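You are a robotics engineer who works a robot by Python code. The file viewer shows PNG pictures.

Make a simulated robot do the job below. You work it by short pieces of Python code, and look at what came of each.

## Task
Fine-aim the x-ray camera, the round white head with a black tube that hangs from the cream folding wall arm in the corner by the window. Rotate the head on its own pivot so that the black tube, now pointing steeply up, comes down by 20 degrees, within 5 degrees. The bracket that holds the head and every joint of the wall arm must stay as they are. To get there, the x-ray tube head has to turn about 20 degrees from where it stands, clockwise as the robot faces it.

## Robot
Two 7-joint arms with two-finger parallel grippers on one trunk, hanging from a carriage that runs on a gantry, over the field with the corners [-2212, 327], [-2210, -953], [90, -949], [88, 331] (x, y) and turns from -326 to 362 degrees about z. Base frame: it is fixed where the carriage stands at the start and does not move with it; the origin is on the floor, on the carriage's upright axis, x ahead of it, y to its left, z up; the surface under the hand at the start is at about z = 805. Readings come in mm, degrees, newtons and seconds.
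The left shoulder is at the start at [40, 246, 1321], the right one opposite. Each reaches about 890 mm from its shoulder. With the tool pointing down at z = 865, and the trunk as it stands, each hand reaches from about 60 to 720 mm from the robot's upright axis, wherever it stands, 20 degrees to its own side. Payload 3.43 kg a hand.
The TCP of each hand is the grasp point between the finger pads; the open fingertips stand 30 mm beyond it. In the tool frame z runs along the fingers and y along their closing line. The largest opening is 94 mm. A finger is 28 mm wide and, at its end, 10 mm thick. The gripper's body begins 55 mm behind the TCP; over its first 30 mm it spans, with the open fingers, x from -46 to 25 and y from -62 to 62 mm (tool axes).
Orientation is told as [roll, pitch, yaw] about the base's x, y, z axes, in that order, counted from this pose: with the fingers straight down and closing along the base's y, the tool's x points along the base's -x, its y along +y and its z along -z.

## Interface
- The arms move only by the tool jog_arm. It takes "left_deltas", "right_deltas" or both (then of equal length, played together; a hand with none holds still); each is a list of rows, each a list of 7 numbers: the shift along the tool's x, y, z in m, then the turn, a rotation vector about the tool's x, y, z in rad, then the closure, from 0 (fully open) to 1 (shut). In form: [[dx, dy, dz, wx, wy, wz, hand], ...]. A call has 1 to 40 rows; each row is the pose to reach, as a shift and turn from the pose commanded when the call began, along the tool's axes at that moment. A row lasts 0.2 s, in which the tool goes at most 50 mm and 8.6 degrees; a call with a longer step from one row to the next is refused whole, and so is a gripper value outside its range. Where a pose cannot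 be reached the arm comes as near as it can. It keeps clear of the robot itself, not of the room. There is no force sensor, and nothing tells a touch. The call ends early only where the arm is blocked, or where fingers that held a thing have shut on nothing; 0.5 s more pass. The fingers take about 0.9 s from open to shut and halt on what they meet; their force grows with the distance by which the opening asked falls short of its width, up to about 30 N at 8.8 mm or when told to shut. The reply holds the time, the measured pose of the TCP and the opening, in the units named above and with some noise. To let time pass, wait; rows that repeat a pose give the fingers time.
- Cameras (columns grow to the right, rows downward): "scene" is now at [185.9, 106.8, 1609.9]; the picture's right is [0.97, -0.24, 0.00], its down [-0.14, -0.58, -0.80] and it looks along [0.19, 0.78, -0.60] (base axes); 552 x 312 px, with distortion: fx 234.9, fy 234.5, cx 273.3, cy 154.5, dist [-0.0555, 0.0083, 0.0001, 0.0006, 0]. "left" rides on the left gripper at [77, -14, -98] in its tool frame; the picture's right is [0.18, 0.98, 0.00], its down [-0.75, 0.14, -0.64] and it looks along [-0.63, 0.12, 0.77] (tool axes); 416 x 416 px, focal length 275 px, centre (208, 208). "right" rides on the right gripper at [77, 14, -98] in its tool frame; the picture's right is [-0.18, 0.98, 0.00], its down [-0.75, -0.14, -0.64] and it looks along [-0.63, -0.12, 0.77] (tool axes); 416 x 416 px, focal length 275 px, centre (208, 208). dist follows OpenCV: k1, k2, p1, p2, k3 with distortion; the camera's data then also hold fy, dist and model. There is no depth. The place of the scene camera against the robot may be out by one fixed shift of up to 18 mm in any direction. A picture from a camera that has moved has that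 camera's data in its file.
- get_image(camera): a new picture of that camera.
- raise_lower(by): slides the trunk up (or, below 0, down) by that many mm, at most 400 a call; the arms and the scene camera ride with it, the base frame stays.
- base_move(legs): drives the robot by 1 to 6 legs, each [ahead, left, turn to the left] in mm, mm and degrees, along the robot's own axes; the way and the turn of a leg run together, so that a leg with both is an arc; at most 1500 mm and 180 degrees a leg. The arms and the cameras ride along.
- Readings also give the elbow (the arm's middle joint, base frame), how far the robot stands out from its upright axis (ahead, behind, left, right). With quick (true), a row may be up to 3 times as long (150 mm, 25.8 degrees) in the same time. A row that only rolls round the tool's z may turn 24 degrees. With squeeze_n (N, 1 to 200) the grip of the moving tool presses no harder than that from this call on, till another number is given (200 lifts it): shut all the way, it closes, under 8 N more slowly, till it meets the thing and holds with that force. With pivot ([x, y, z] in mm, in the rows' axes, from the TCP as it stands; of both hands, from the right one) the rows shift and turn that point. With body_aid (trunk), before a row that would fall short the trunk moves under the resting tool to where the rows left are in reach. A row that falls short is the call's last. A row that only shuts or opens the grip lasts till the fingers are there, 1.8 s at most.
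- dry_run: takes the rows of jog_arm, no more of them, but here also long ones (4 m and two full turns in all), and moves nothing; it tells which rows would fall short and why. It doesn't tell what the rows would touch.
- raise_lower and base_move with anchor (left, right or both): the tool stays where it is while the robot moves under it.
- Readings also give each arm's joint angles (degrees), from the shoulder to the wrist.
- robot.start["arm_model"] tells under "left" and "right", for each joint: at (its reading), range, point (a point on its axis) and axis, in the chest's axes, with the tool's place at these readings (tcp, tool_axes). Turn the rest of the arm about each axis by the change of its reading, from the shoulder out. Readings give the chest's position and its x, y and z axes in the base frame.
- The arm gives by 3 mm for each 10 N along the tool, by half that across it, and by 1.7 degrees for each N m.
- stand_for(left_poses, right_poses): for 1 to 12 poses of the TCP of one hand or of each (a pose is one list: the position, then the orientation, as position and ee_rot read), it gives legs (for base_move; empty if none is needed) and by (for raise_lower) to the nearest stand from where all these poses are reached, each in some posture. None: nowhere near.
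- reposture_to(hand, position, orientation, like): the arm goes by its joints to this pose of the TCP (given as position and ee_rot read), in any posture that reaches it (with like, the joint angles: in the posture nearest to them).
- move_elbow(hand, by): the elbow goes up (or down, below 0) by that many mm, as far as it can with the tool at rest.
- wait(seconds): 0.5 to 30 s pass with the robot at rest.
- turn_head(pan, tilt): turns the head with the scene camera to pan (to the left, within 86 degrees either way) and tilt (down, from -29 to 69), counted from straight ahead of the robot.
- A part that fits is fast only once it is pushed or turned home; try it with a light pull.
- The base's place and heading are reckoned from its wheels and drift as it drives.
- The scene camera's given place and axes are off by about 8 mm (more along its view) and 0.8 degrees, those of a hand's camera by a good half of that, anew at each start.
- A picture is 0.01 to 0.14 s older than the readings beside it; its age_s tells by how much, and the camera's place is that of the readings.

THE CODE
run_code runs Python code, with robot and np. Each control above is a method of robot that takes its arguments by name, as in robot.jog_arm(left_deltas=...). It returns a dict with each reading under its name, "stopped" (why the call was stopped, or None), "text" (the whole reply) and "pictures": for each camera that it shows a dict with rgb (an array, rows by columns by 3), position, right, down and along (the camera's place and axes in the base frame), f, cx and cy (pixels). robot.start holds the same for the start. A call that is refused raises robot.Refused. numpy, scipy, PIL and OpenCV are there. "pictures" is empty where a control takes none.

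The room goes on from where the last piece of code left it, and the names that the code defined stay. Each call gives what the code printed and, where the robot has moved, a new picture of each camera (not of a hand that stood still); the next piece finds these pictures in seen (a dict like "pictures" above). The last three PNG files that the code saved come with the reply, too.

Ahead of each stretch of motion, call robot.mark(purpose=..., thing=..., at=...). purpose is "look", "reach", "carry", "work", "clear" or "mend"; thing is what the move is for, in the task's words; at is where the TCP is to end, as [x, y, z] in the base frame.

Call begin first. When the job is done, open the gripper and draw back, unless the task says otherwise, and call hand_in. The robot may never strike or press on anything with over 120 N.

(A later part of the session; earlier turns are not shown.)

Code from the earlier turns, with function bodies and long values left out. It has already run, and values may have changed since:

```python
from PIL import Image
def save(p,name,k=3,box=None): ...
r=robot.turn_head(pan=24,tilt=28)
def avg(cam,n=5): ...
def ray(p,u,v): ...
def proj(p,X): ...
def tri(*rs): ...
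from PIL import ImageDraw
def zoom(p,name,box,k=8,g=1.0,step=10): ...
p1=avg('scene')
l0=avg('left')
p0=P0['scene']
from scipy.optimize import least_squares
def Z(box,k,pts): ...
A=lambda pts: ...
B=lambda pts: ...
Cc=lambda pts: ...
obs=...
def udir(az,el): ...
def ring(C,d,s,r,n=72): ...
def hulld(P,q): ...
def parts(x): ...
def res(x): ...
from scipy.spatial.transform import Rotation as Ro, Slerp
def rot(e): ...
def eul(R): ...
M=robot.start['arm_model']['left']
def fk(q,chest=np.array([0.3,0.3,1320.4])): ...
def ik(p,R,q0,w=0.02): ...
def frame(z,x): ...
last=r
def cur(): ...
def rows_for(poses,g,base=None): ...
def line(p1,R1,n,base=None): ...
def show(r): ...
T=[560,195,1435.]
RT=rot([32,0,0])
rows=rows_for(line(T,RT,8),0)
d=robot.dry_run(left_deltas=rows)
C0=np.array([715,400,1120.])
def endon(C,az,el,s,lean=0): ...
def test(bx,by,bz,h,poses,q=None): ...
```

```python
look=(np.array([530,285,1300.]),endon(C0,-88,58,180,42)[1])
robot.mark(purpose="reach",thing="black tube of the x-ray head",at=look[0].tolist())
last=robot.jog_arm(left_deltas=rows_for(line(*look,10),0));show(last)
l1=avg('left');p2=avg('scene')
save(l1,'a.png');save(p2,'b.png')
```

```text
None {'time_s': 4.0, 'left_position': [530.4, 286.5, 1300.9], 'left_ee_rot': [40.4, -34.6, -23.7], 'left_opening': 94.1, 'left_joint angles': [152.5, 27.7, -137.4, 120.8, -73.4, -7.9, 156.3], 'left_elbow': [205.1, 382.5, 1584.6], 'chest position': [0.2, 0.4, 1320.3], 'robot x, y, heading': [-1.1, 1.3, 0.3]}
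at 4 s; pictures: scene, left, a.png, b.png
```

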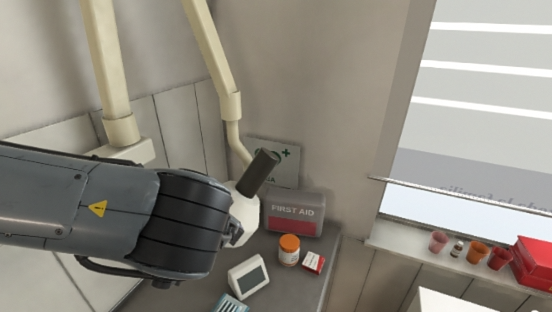

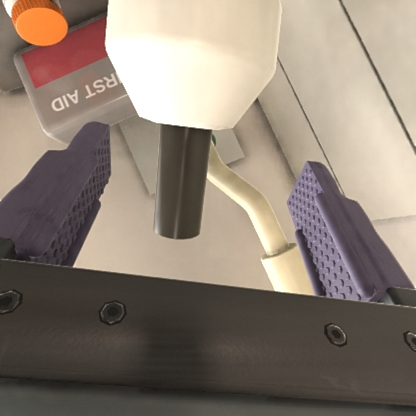

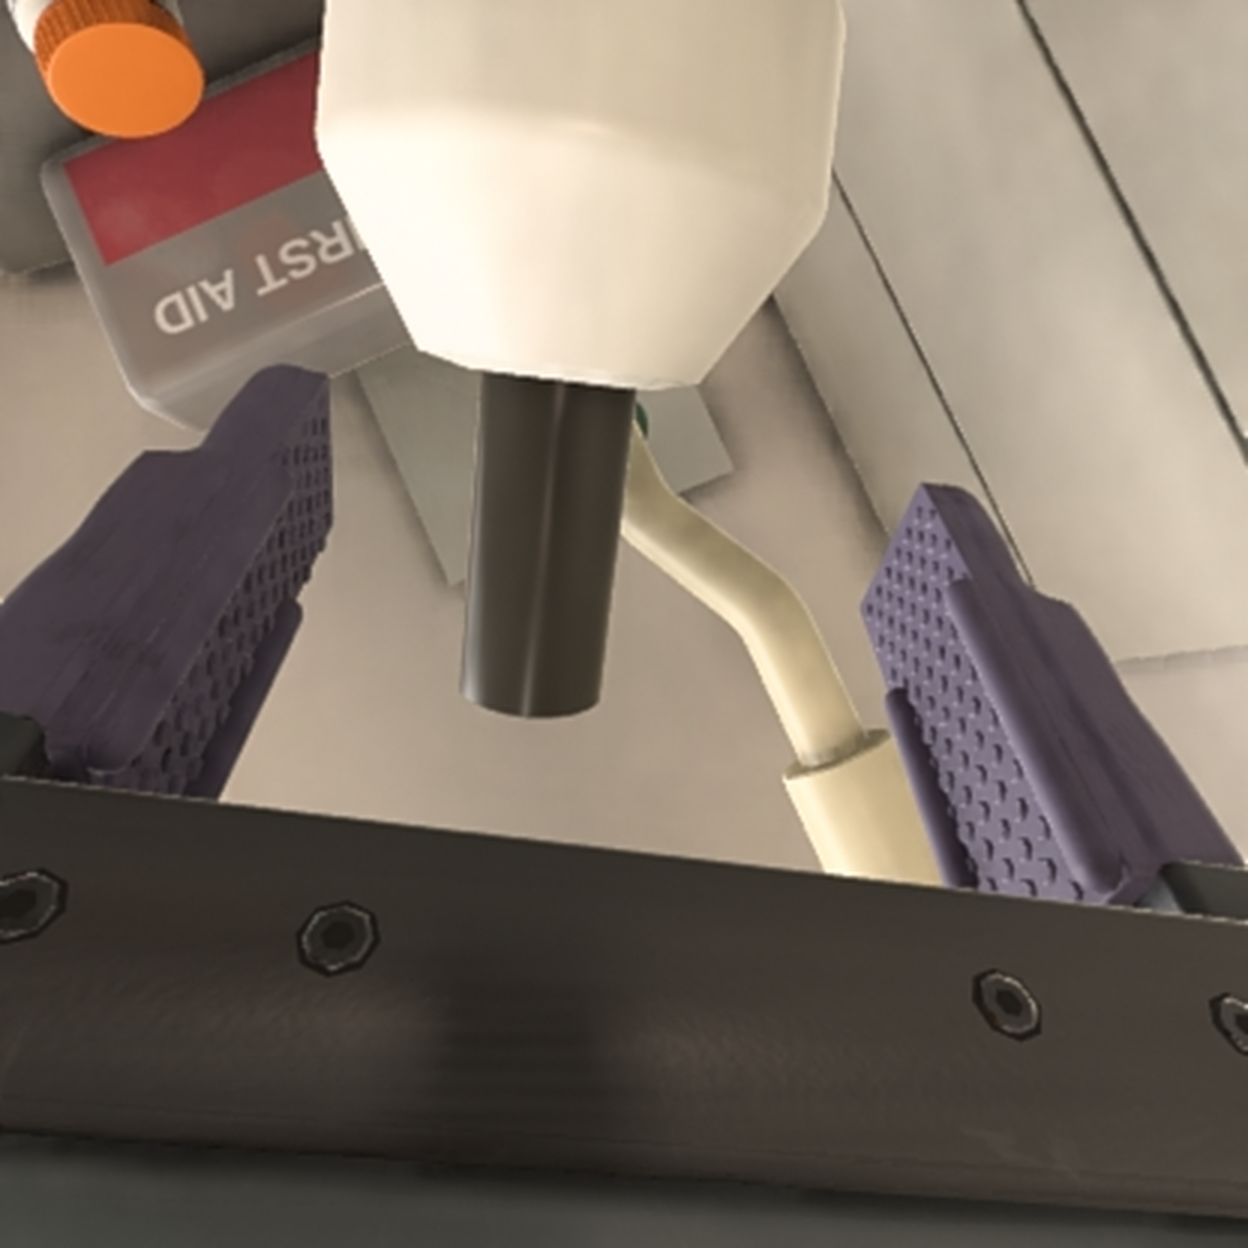

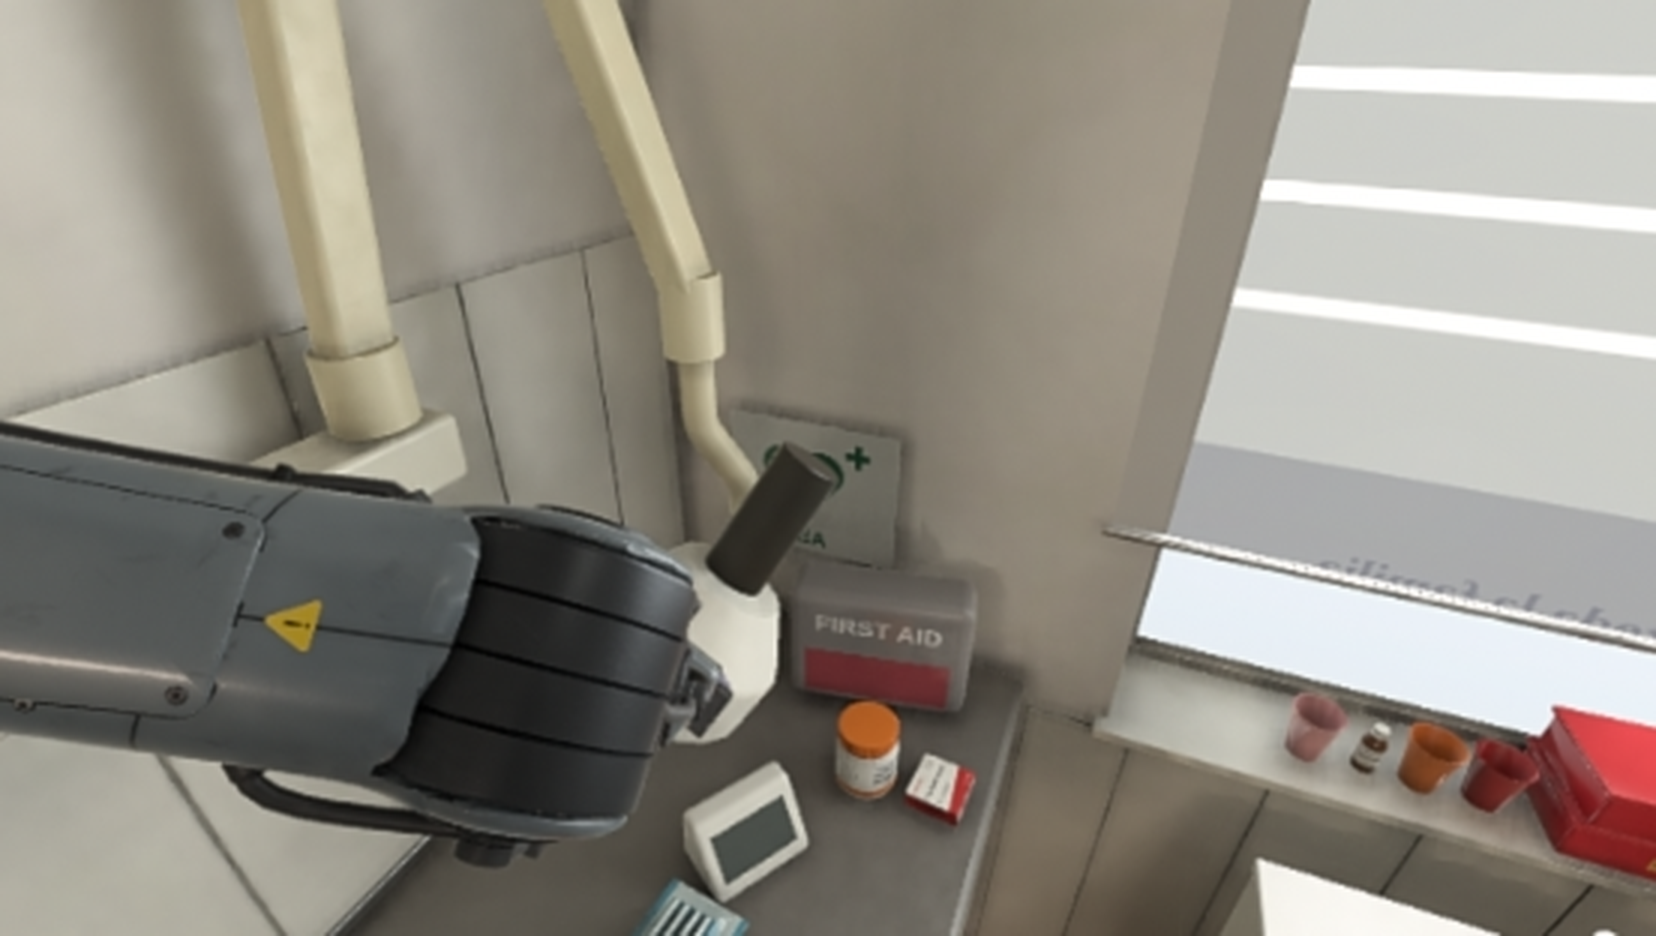

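```python
zoom(p2,'a.png',(205,80,345,300),6,0.75); zoom(p0,'b.png',(375,200,552,312),7,0.75); zoom(l0,'c.png',(160,85,320,300),6,0.9)
```

```text
at 4 s; pictures: a.png, b.png, c.png
```

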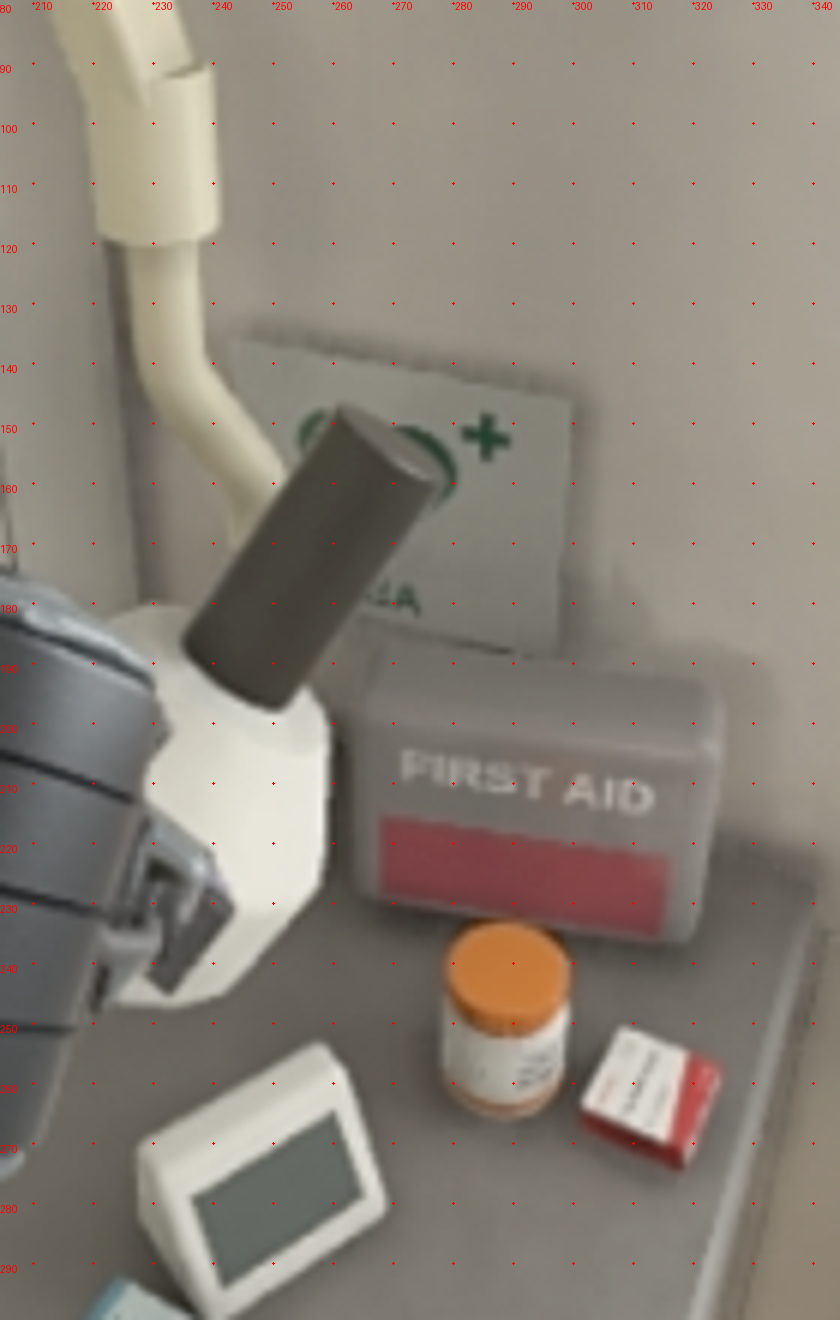

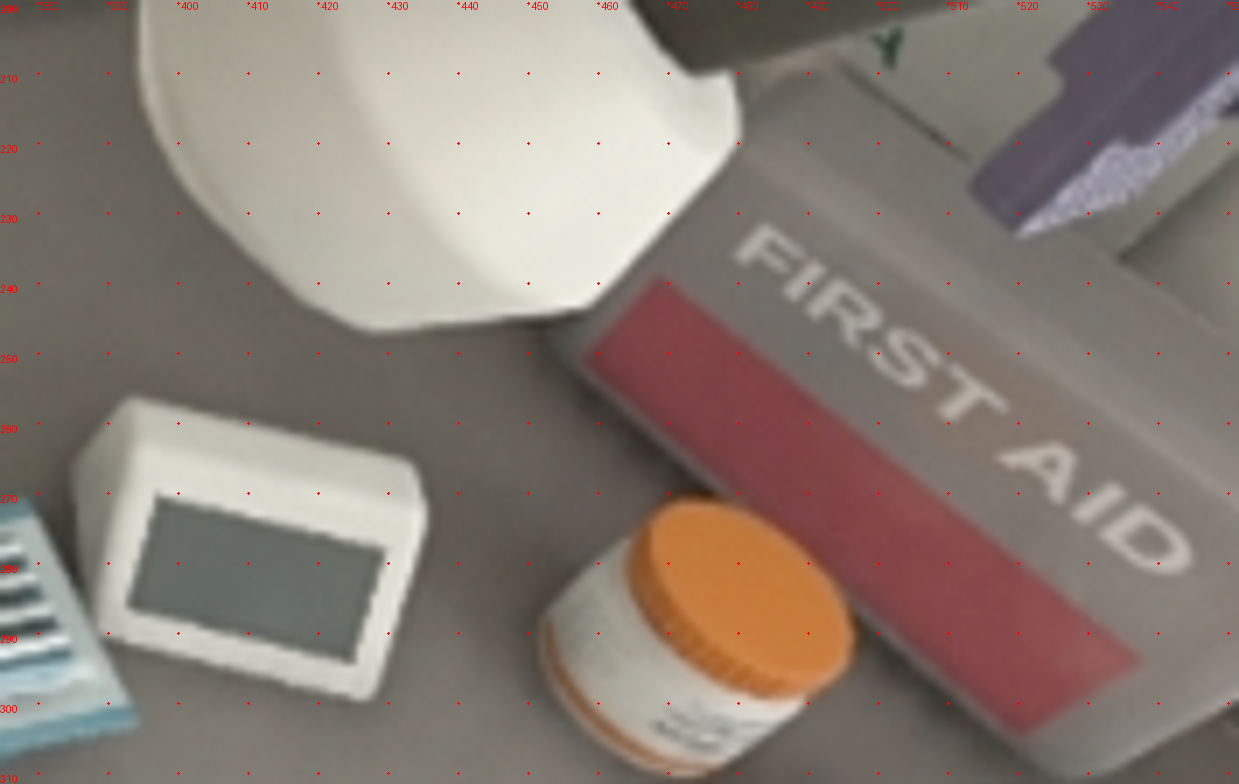

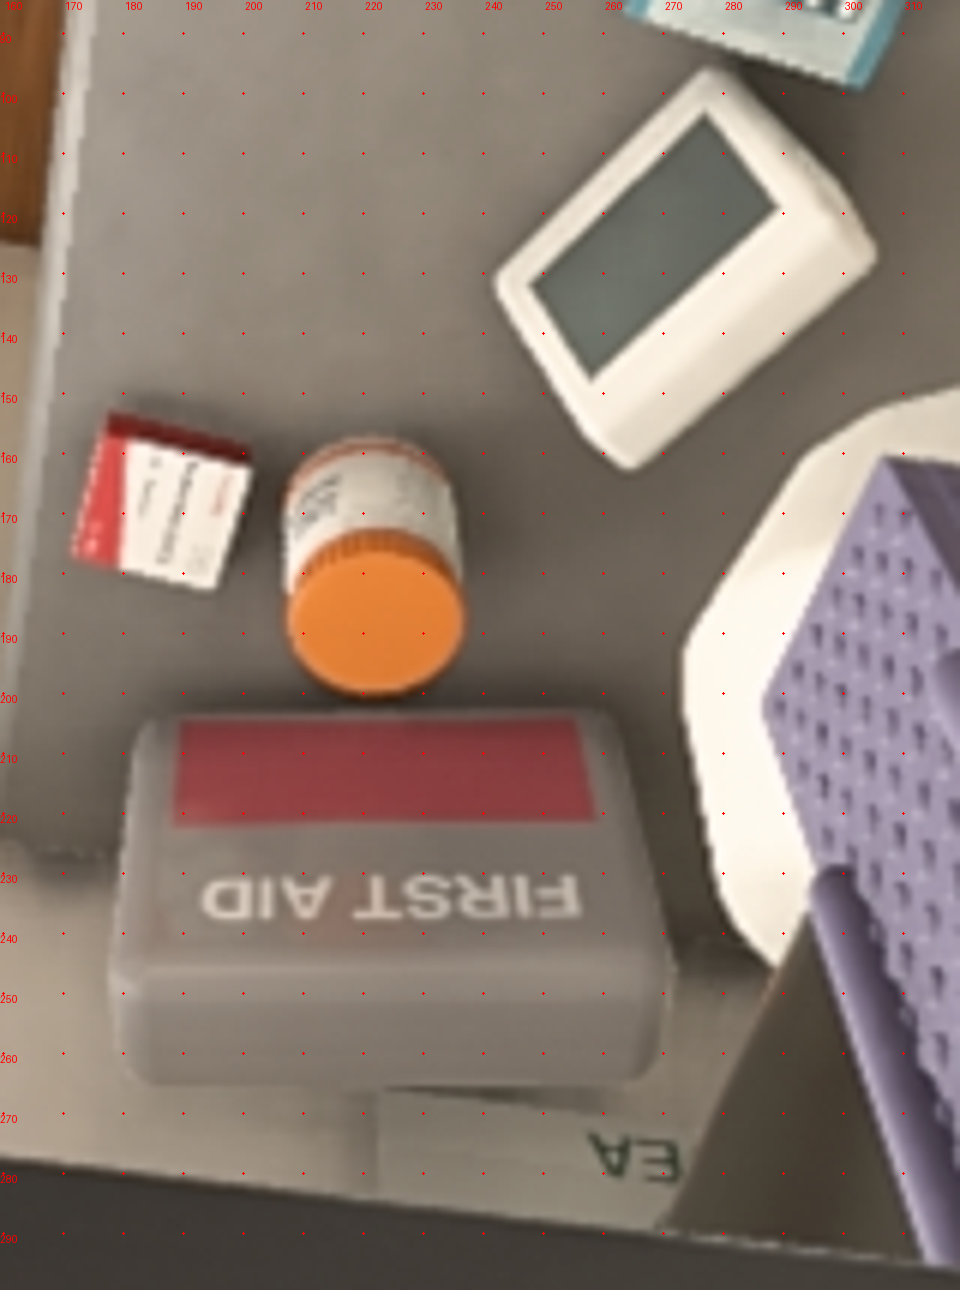

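```python
S2=lambda *p:Z((205,80),6,p); S0=lambda *p:Z((375,200),7,p); L0=lambda *p:Z((160,85),6,p); F3=lambda *p:Z((0,0),3,p)
cams={'s0':p0,'s1':p2,'l0':l0,'l1':l1}
hand0=(np.array(robot.start['left_position']),rot(robot.start['left_ee_rot']));hand1=cur()
LM={
'redTR':dict(s0=S0((1143,660)),s1=S2((671,857)),l0=L0((172,826)),l1=F3((106,265))),
'redBR':dict(s0=S0((1023,738)),s1=S2((661,937)),l0=L0((181,720)),l1=F3((63,162))),
'redTL':dict(s0=S0((661,274)),s1=S2((379,815)),l0=L0((597,821))),
'redBL':dict(s0=S0((581,358)),s1=S2((380,892)),l0=L0((575,718))),
'cap':dict(s0=S0((750,587)),s1=S2((508,969)),l0=L0((377,623)),l1=F3((126,80))),
'tTL':dict(s0=S0((158,492)),s1=S2((190,1197)),l0=L0((779,207))),
'tTR':dict(s0=S0((387,549)),s1=S2((333,1110)),l0=L0((591,382))),
'tBR':dict(s0=S0((354,665)),s1=S2((364,1196)),l0=L0((530,286))),
'tBL':dict(s0=S0((126,607)),s1=S2((224,1290)),l0=L0((705,112))),
'D':dict(s0=S0((1143,543)),s1=S2((635,798)),l0=L0((228,898)),l1=F3((175,316))),
'signTL':dict(s1=S2((228,338)),l1=F3((733,468))),
'signTR':dict(s1=S2((573,402)),l1=F3((450,585))),
'box1':dict(s1=S2((622,1026)),l0=L0((214,590))),
'box2':dict(s1=S2((582,1103)),l0=L0((252,467))),
'beam1':dict(s0=F3((1201,293)),s1=F3((453,417))),
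}
O=[('s0' if p is p0 else 's1' if p is p1 else 'l0',k,q) for p,k,q in obs if k!='ridge']
O+=[('s1','tube',S2((186,635),(260,520),(335,408),(434,487),(365,590),(295,697),(395,428))),('s1','tip',S2((355,438),(385,465),(420,482))),
('l1','tube',F3((481,385),(471,540),(462,685),(636,400),(619,550),(601,697),(490,711),(530,718),(575,714))),
('l1','head',F3((325,20),(316,130),(365,245),(417,345),(700,380),(765,297),(826,210),(836,110),(845,25)))]
# bracket edge points: (cam, segment, pts)
BR=[('l1',0,F3((783,780),(822,870),(890,740))),('s1',0,S2((90,130),(96,220),(215,90),(221,215))),('s0',0,A([(870,95),(768,268),(1135,112),(990,328)])),
('l1',1,F3((800,760),(755,665),(862,730),(815,630))),('s1',1,S2((128,260),(133,340),(198,255),(204,335))),('s0',1,A([(785,325),(705,460),(912,358),(820,495)])),
('l1',2,F3((635,545),(720,612),(690,507),(765,565))),('s1',2,S2((170,430),(215,480),(225,385),(270,445))),('s0',2,A([(686,580),(695,680),(807,560),(817,660)])),
('l1',3,F3((640,430),(660,474))),('s1',3,S2((230,520),(233,550))),('s0',3,A([(685,730),(640,795)]))]
def corr(x):
    out={}
    for n,p in cams.items():
        e=x[0:6] if n[0]=='s' else x[6:12]
        R=np.stack([p['right'],p['down'],p['along']],1);R2=R@Ro.from_rotvec(np.radians(e[3:])).as_matrix()
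        q=dict(p);q['position']=p['position']+R@e[:3]+(x[12:15] if n[0]=='s' else 0);q['right'],q['down'],q['along']=R2.T;out[n]=q
    return out
def brk(b):
    bx,by,z0,z1,z2,az,off,ra,rb=b;a=udir(az,0)
    P=[np.array([bx,by,z0+80]),np.array([bx,by,z0]),np.array([bx,by,z1]),np.array([bx,by,z2])+off*a,np.array([bx,by,z2-100])+off*a]
    return P,[ra,rb,rb,rb]
def lined(p,q,a,b,r):
    o=[]
    for u,v in q:
        c,d=ray(p,u,v);n=np.cross(d,b-a);n/=np.linalg.norm(n);o.append((abs((a-c)@n)-r)/np.linalg.norm(a-c)*p['f'])
    return np.array(o)
def RES(x,split=False):
    c=corr(x[:15]);pr=parts(x[15:28]);P,rr=brk(x[28:37]);w=x[37];X=x[38:].reshape(-1,3);o={}
    o['prior']=x[:15]/np.array([5,5,8,.5,.5,.5,3,3,4,.3,.3,.3,8,8,8])*.6
    o['lm']=np.concatenate([(proj(c[n],X[i])-q).ravel() for i,v in enumerate(LM.values()) for n,q in v.items()])
    o['shape']=np.concatenate([hulld(proj(c[n],pr[k]),q)*(.5 if k=='head' else 1) for n,k,q in O])
    o['br']=np.concatenate([lined(c[n],q,P[i],P[i+1],rr[i]) for n,i,q in BR]+[(proj(c['l1'],P[1])-F3((836,755))).ravel()*.5])
    tp=lambda v:hand0[0]+hand0[1]@np.array(v)
    o['fing']=.5*np.concatenate([(proj(c['l0'],[tp([w,47,30]),tp([-w,47,30]),tp([w,-47,30]),tp([-w,-47,30])])-F3((923,484),(862,606),(328,375),(333,522))).ravel(),(proj(c['s0'],tp([w,47,30]))-S0((1017,238))).ravel(),(proj(c['s1'],tp([w,47,30]))-B([(625,908)])).ravel()])
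    return o if split else np.concatenate(list(o.values()))
X0=[tri(*[ray(cams[n],*q[0]) for n,q in v.items()])[0] for v in LM.values()]
x0=np.r_[np.zeros(15),720,400,1120,-80,55,90,70,80,60,50,70,30,220, 760,420,1400,1330,1260,0,100,28,16,12,np.ravel(X0)]
def fit(x0):
    f=least_squares(RES,x0,loss='soft_l1',x_scale='jac',max_nfev=60);x=f.x;sd=.6*np.sqrt(np.diag(np.linalg.pinv(f.jac.T@f.jac)))
    np.set_printoptions(suppress=True,linewidth=160)
    for a,b in((0,15),(15,28),(28,38)):print(x[a:b].round(1),'\n +-',sd[a:b].round(1))
    for k,v in RES(x,1).items():print(k,np.sqrt(np.mean(v**2)).round(2),abs(v).max().round(1))
    return x
x=fit(x0);print(x[38:].reshape(-1,3).round());print(RES(x,1)['fing'].round(1))
```

```text
[ 2.   3.  -7.9 -0.3  0.6 -0.1 -0.9 -5.2 10.7 -0.4  0.2 -0.5 -4.6 -2.8 -3.6] 
 +- [2.5 4.3 3.  0.1 0.2 0.1 0.5 0.6 0.7 0.2 0.1 0.2 3.7 2.2 5.1]
[ 726.1  383.4 1121.1  -45.1   53.8   99.9   70.5   93.8   64.8   62.3   56.6   32.9  214.5] 
 +- [3.1 1.8 2.9 1.3 0.5 1.  3.  1.4 2.8 2.  3.  0.3 3.2]
[ 825.   422.8 1388.2 1304.9 1226.1  -38.7   46.1   29.9   17.6   13.1] 
 +- [4.6 1.8 2.2 2.2 2.5 6.4 2.8 0.6 0.3 0.3]
prior 0.69 1.6
lm 0.23 0.7
shape 0.81 4.0
br 0.27 0.9
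fing 0.22 0.4
[[1003.  160.  903.]
 [1005.  159.  821.]
 [ 949.  361.  913.]
 [ 955.  363.  829.]
 [ 862.  231.  904.]
 [ 656.  345.  878.]
 [ 743.  296.  876.]
 [ 728.  271.  825.]
 [ 644.  321.  821.]
 [ 992.  189.  957.]
 [1138.  576. 1172.]
 [1136.  292. 1174.]
 [ 915.  164.  822.]
 [ 830.  167.  844.]
 [ 657.  582. 1359.]]
[-0.4 -0.1 -0.3 -0.   0.3  0.1  0.3 -0.1 -0.1  0.  -0.2  0.3]
at 4 s; pictures: none, as the robot has not moved
```

```python
c=corr(x[:15]);pr=parts(x[15:28])
for n,k,q in O: print(n,k,hulld(proj(c[n],pr[k]),q).round(1))
def over(p,sets,box,k):
    im=Image.fromarray(p['rgb']).crop(box);im=im.resize((im.width*k,im.height*k),Image.BICUBIC);d=ImageDraw.Draw(im)
    for X,col in sets:
        for u,v in proj(p,X):
            a,b=(u-box[0]+.5)*k,(v-box[1]+.5)*k;d.ellipse([a-1,b-1,a+1,b+1],fill=col)
    return im
P,rr=brk(x[28:37]);bl=np.vstack([np.linspace(P[i],P[i+1],10) for i in range(4)])
sets=[(pr['head'],'red'),(pr['tube'],'cyan'),(bl,'blue')]
over(c['s0'],sets,(385,65,552,260),5).save('a.png');over(c['l1'],sets,(90,0,330,300),4).save('b.png')
q=dict(c['s1']);q['rgb']=p1['rgb'];over(q,sets,(180,95,290,255),6).save('c.png')
print('scissor base',tri(ray(c['s0'],*F3((1137,272))[0]),ray(c['s1'],*F3((375,422))[0])),tri(ray(c['s0'],*F3((1157,196))[0]),ray(c['s1'],*F3((352,345))[0])))
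```

```text
s0 head [ 0.6  0.8 -0.  -0.1 -0.  -0.6  1.4  2.8  0.3 -0.8 -0.2  0.2  0.3  0.5  0.4]
s0 tube [-0.3  0.1 -0.   0.8  0.2 -0.1 -0.3 -0.8 -2.2]
s0 base [ 1.8 -1.7 -0.4  4. ]
s1 head [ 0.1  0.6  0.5 -0.3 -0.7 -0.7  0.2  0.8 -0.2 -0.6 -0.1  0.2  0.3  0.3]
s1 tube [-0.6 -0.6 -1. ]
s1 base [ 0.8 -3.3 -3.2  1. ]
l0 head [ 0.2  0.1  0.1  0.2  0.   0.6 -0.3 -0.3 -0.1 -0.2 -0.4 -0.4  0.1  0.7  0.7 -0.3]
l0 tube [-0.4  0.3  0.4]
s1 tube [-0.5 -0.2  0.2 -0.9 -0.5  0.1  1.3]
s1 tip [-0.3  0.3  0. ]
l1 tube [ 0.1  0.1 -0.   0.3  0.4  0.1  0.5  0.3 -0.2]
l1 head [-0.1 -0.6 -0.9 -0.1 -0.1 -1.  -0.3  0.1  0.6]
scissor base (array([ 589.2,  591.2, 1380.7]), [np.float64(0.8), np.float64(0.8)]) (array([ 595.8,  600.5, 1443.9]), [np.float64(0.3), np.float64(0.3)])
at 4 s; pictures: a.png, b.png, c.png
```

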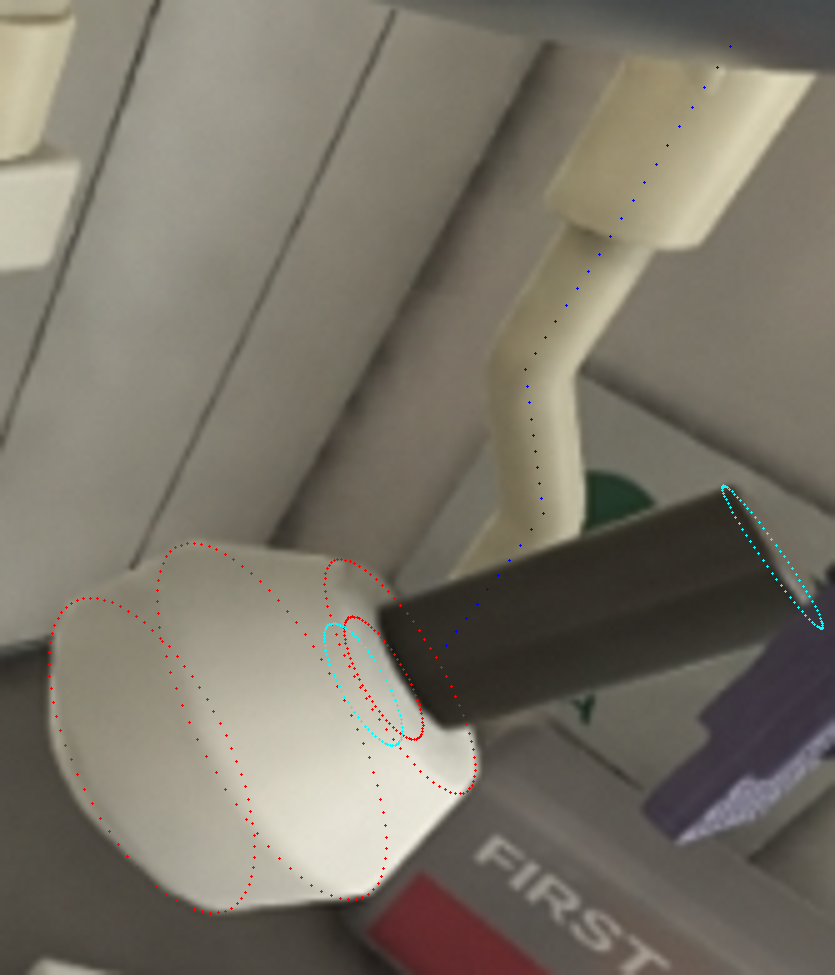

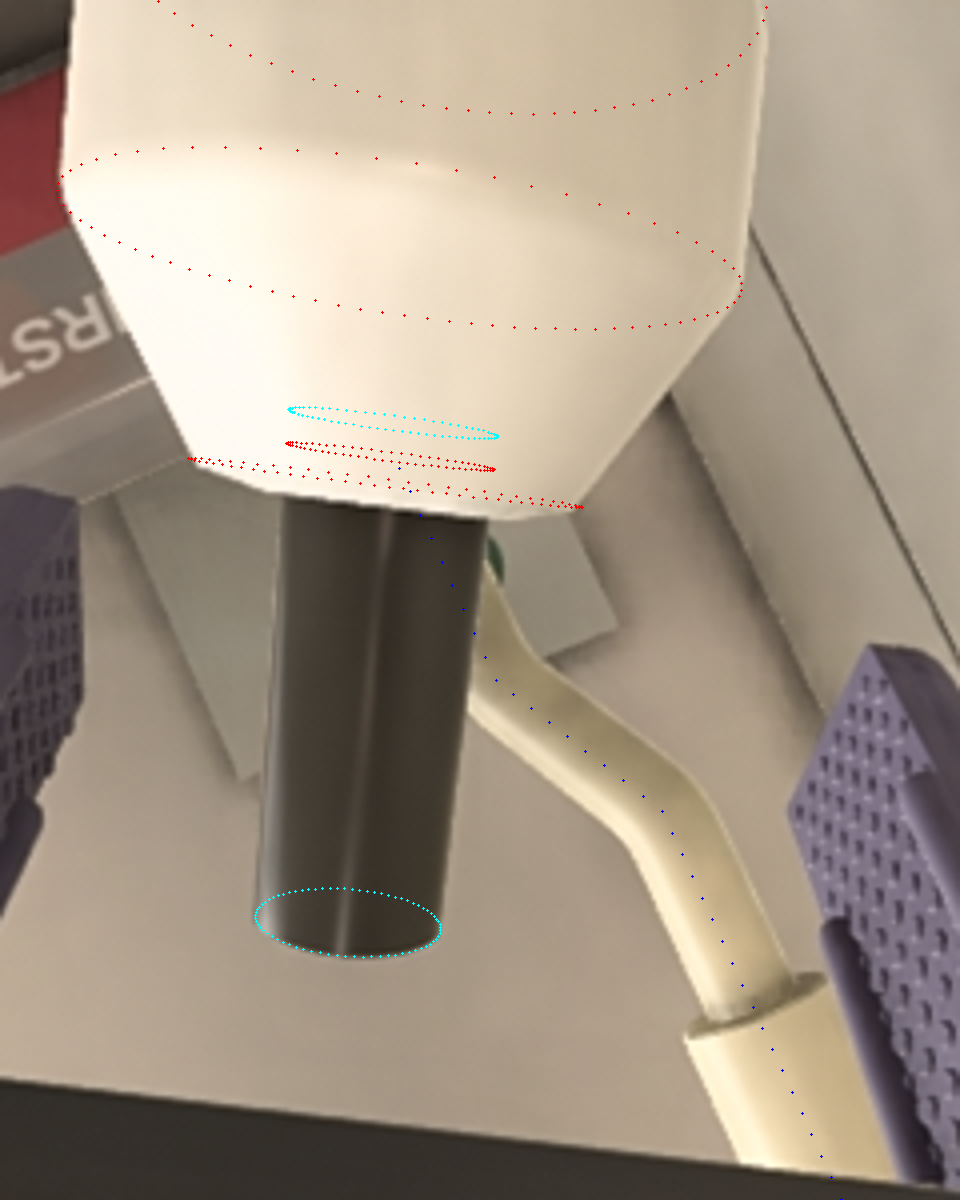

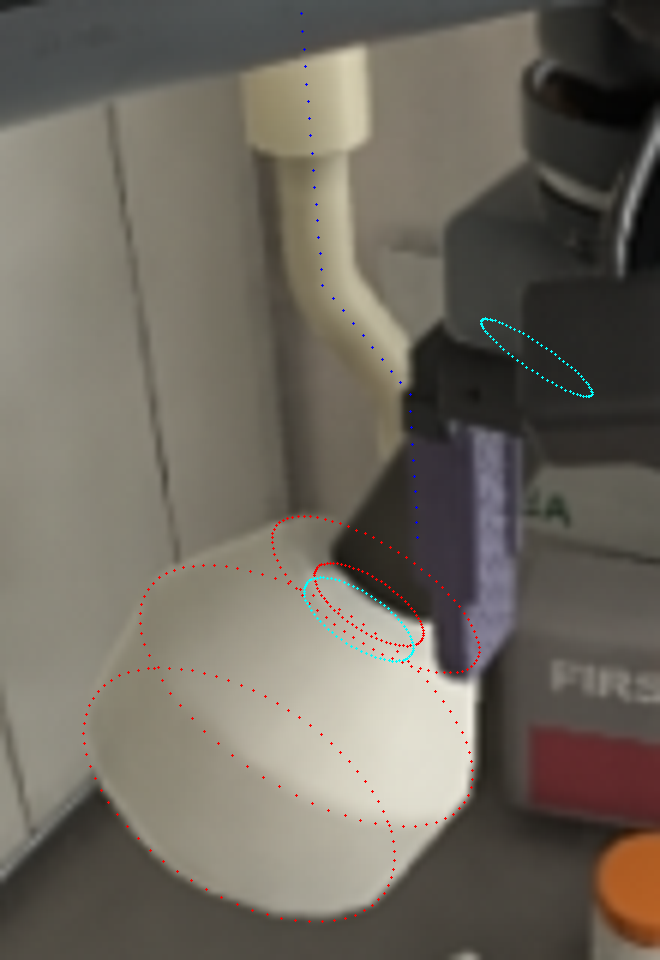

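```python
x[25]=71
O=[(n,k,(np.delete(q,[6,7],0) if (n,k)==('s0','head') else q)) for n,k,q in O]
x=fit(x)
C=x[15:18];az,el=x[18:20]
qn=np.array(last['left_joint angles'])
for lean in(50,65,80,90,100):
    g=endon(C,az,el,175,lean);pre=(g[0]-85*g[1][:,2],g[1])
    ps=line(*pre,10)+line(*g,3,base=pre)+[endon(C,az,e,175,lean) for e in(el-10,el-21)]
    ps.append((ps[-1][0]-110*ps[-1][1][:,2],ps[-1][1]))
    print('lean',lean,g[0].round(),robot.dry_run(left_deltas=rows_for(ps,0))['text'])
    for b in[(0,0,0,0),(80,0,0,0),(80,-150,0,0),(80,-300,0,0),(80,-200,0,-25)]:
        o=test(*b,ps[9:],qn);print('  ',b,[round(e) for q,e,_ in o],o[3][0].round(),o[5][0].round(),o[3][2].round())
```

```text
[ 1.3  3.1 -7.9 -0.3  0.7 -0.1 -0.8 -5.3 10.7 -0.4  0.2 -0.5 -4.9 -3.1 -3.6] 
 +- [2.5 4.3 2.9 0.1 0.2 0.1 0.5 0.6 0.7 0.2 0.1 0.2 3.7 2.2 5.1]
[ 727.   383.7 1120.9  -45.9   54.1  100.    69.6   94.6   64.5   62.3   72.6   32.9  214.5] 
 +- [3.  1.8 2.9 1.3 0.5 1.  3.1 1.3 2.9 2.5 3.  0.3 3.3]
[ 823.6  422.  1388.  1305.2 1226.5  -37.5   46.5   29.8   17.5   13.1] 
 +- [4.5 1.8 2.2 2.2 2.5 6.2 2.9 0.6 0.3 0.3]
prior 0.69 1.6
lm 0.22 0.7
shape 0.4 2.3
br 0.28 1.0
fing 0.21 0.4
lean 50 [ 799.  310. 1263.] left hand would fall short: row 8, 9, 10, 11, 12, 13, 14, 15, 16 (row 8: joint 3, 5 at its end (1 is at the shoulder); short by 28.0 mm and 5.0 degrees; no clear posture reaches the last pose from here; with body_aid the robot looks for a place from which the rows are in reach)
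   (0, 0, 0, 0) [47, 46, 46, 47, 68, 49, 53] [ 101.   -9. -147.   11.  -76.    0.  133.] [ 85.  -5. -70.  10.  -0. -84.  29.] [ 371.  176. 1358.]
   (80, 0, 0, 0) [30, 26, 19, 14, 0, 0, 0] [ 113.   -4. -147.   40.  -84.    2.  149.] [ 89.  -7. -67.   8. -33. -94.  59.] [ 440.  206. 1430.]
   (80, -150, 0, 0) [5, 0, 0, 0, 7, 0, 0] [ 113.   10. -147.   38.  -78.   -4.  139.] [ 92.   2. -80.   2. -49. -75.  71.] [ 441.  137. 1426.]
   (80, -300, 0, 0) [0, 0, 0, 0, 13, 0, 0] [ 104.   18. -147.   16.  -66.   -1.  120.] [ 89.  17. -79.   6. -28. -68.  48.] [ 445.   34. 1375.]
   (80, -200, 0, -25) [76, 63, 43, 28, 29, 30, 84] [ 140.   63. -147.   70.  -84.  -36.  136.] [ 117.   48. -147.   53.  -84.  -30.  130.] [ 461.  220. 1430.]
lean 65 [ 799.  310. 1263.] left hand would fall short: row 10, 15, 16 (row 10: joint 3, 5 at its end (1 is at the shoulder); short by 7.0 mm and 1.0 degrees; no clear posture reaches the last pose from here; it does with the tool turned by [11.0, -12.0, -25.0] degrees about the base axes; with body_aid the robot looks for a place from which the rows are in reach)
   (0, 0, 0, 0) [5, 8, 12, 15, 0, 18, 4] [  98.  -11. -147.    9.  -72.  -10.  133.] [ 84.  -5. -78.  10.  -0. -77.  32.] [ 371.  168. 1338.]
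   (80, 0, 0, 0) [11, 8, 0, 0, 3, 0, 2] [ 117.   -2. -147.   56.  -82.  -12.  160.] [  91.  -13. -108.    2.  -74.  -57.  104.] [ 434.  219. 1448.]
   (80, -150, 0, 0) [0, 0, 0, 0, 0, 0, 19] [ 119.   17. -147.   62.  -72.  -23.  151.] [ 102.    4. -147.   35.  -76.  -24.  129.] [ 420.  180. 1459.]
   (80, -300, 0, 0) [0, 0, 0, 0, 0, 0, 0] [ 118.   32. -147.   54.  -57.  -26.  131.] [ 102.   19. -147.   32.  -60.  -26.  117.] [ 395.  110. 1436.]
   (80, -200, 0, -25) [62, 48, 25, 10, 11, 12, 76] [ 146.   74. -147.   86.  -84.  -57.  136.] [ 124.   58. -147.   74.  -84.  -50.  135.] [ 431.  263. 1397.]
lean 80 [ 799.  310. 1263.] every row is in reach
   (0, 0, 0, 0) [0, 0, 0, 0, 0, 0, 0] [ 105.   -4. -147.   35.  -69.  -27.  147.] [  87.   -7. -105.    7.  -36.  -61.   75.] [ 373.  207. 1382.]
   (80, 0, 0, 0) [25, 17, 1, 0, 0, 0, 31] [ 118.    2. -147.   69.  -81.  -30.  169.] [ 105.   -6. -147.   47.  -81.  -32.  143.] [ 432.  241. 1457.]
   (80, -150, 0, 0) [0, 0, 0, 0, 0, 0, 12] [ 121.   23. -147.   74.  -67.  -43.  154.] [ 109.   13. -147.   59.  -69.  -42.  137.] [ 408.  213. 1461.]
   (80, -300, 0, 0) [0, 0, 0, 0, 0, 0, 0] [ 121.   41. -147.   69.  -41.  -46.  124.] [ 110.   31. -147.   57.  -45.  -46.  113.] [ 362.  158. 1434.]
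   (80, -200, 0, -25) [0, 0, 0, 0, 0, 0, 0] [ 126.   98. -120.  102.  -33.  -79.   79.] [ 109.   81. -115.   90.  -59.  -81.   98.] [ 359.  316. 1296.]
lean 90 [ 799.  310. 1263.] every row is in reach
   (0, 0, 0, 0) [0, 0, 0, 0, 0, 0, 0] [ 108.    0. -147.   48.  -65.  -40.  152.] [  92.   -8. -147.   20.  -57.  -36.  118.] [ 371.  232. 1398.]
   (80, 0, 0, 0) [42, 31, 12, 0, 0, 0, 31] [ 116.    6. -144.   74.  -83.  -46.  172.] [ 107.   -2. -147.   60.  -78.  -43.  148.] [ 436.  264. 1447.]
   (80, -150, 0, 0) [7, 0, 0, 0, 0, 0, 12] [ 120.   27. -147.   80.  -60.  -57.  150.] [ 111.   19. -147.   69.  -60.  -54.  133.] [ 399.  238. 1454.]
   (80, -300, 0, 0) [0, 0, 0, 0, 0, 0, 0] [ 120.   49. -147.   75.  -19.  -55.  107.] [ 111.   39. -147.   66.  -24.  -55.   97.] [ 338.  190. 1416.]
   (80, -200, 0, -25) [0, 0, 0, 0, 0, 0, 0] [ 24. 106. -41. 104. -16. -74.  91.] [-11. 100. -12.  99.  -7. -77.  65.] [ 354.  310. 1394.]
lean 100 [ 799.  310. 1263.] left hand would fall short: row 7, 8, 9 (row 7: joint 5, 7 at its end (1 is at the shoulder); short by 7.0 mm and 2.0 degrees; another posture of the arm reaches the last pose; with body_aid the robot looks for a place from which the rows are in reach)
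   (0, 0, 0, 0) [2, 0, 0, 0, 0, 0, 0] [ 108.    4. -147.   55.  -60.  -53.  152.] [ 100.   -0. -147.   42.  -51.  -49.  123.] [ 371.  255. 1401.]
   (80, 0, 0, 0) [50, 37, 15, 0, 0, 0, 34] [ 113.   11. -139.   77.  -84.  -63.  172.] [ 109.    3. -146.   68.  -73.  -56.  148.] [ 439.  293. 1429.]
   (80, -150, 0, 0) [0, 0, 0, 0, 0, 0, 0] [ 120.   35. -147.   86.  -38.  -71.  130.] [ 113.   28. -147.   78.  -38.  -67.  113.] [ 381.  279. 1441.]
   (80, -300, 0, 0) [0, 0, 0, 0, 0, 0, 0] [ 108.   58. -135.   75.   17.  -55.   71.] [ 105.   50. -140.   69.   11.  -55.   63.] [ 314.  223. 1361.]
   (80, -200, 0, -25) [0, 0, 0, 0, 0, 0, 0] [-20. 131. -27. 104. -29. -72. 141.] [-35. 132. -16.  98. -35. -70. 129.] [ 423.  206. 1508.]
at 4 s; pictures: scene
```

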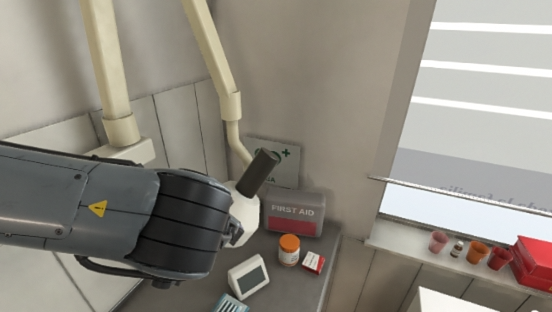

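```python
g=endon(C,az,el,168,88);pre=(g[0]-80*g[1][:,2],g[1])
rows=rows_for(line(*pre,12),0)
d=robot.dry_run(left_deltas=rows)['text'];print(d)
if 'every row' in d:
    robot.mark(purpose="reach",thing="black tube of the x-ray head",at=pre[0].round().tolist())
    last=robot.jog_arm(left_deltas=rows);show(last);print(pre[0],eul(pre[1]))
    l2=avg('left');p3=avg('scene');hand2=cur()
    save(l2,'a.png');save(p3,'b.png')
```

```text
every row is in reach
None {'time_s': 6.9, 'left_position': [740.4, 255.4, 1259.4], 'left_ee_rot': [86.8, -54.2, -42.1], 'left_opening': 94.1, 'left_joint angles': [111.1, -1.1, -139.5, 60.5, -82.8, -42.3, 165.7], 'left_elbow': [362.9, 221.0, 1420.9], 'chest position': [0.2, 0.3, 1320.6], 'robot x, y, heading': [-1.1, 1.3, 0.3]}
[ 739.39031819  256.05735164 1259.18311871] [ 87.24272009 -54.02307225 -42.47261087]
at 7 s; pictures: scene, left, a.png, b.png
```

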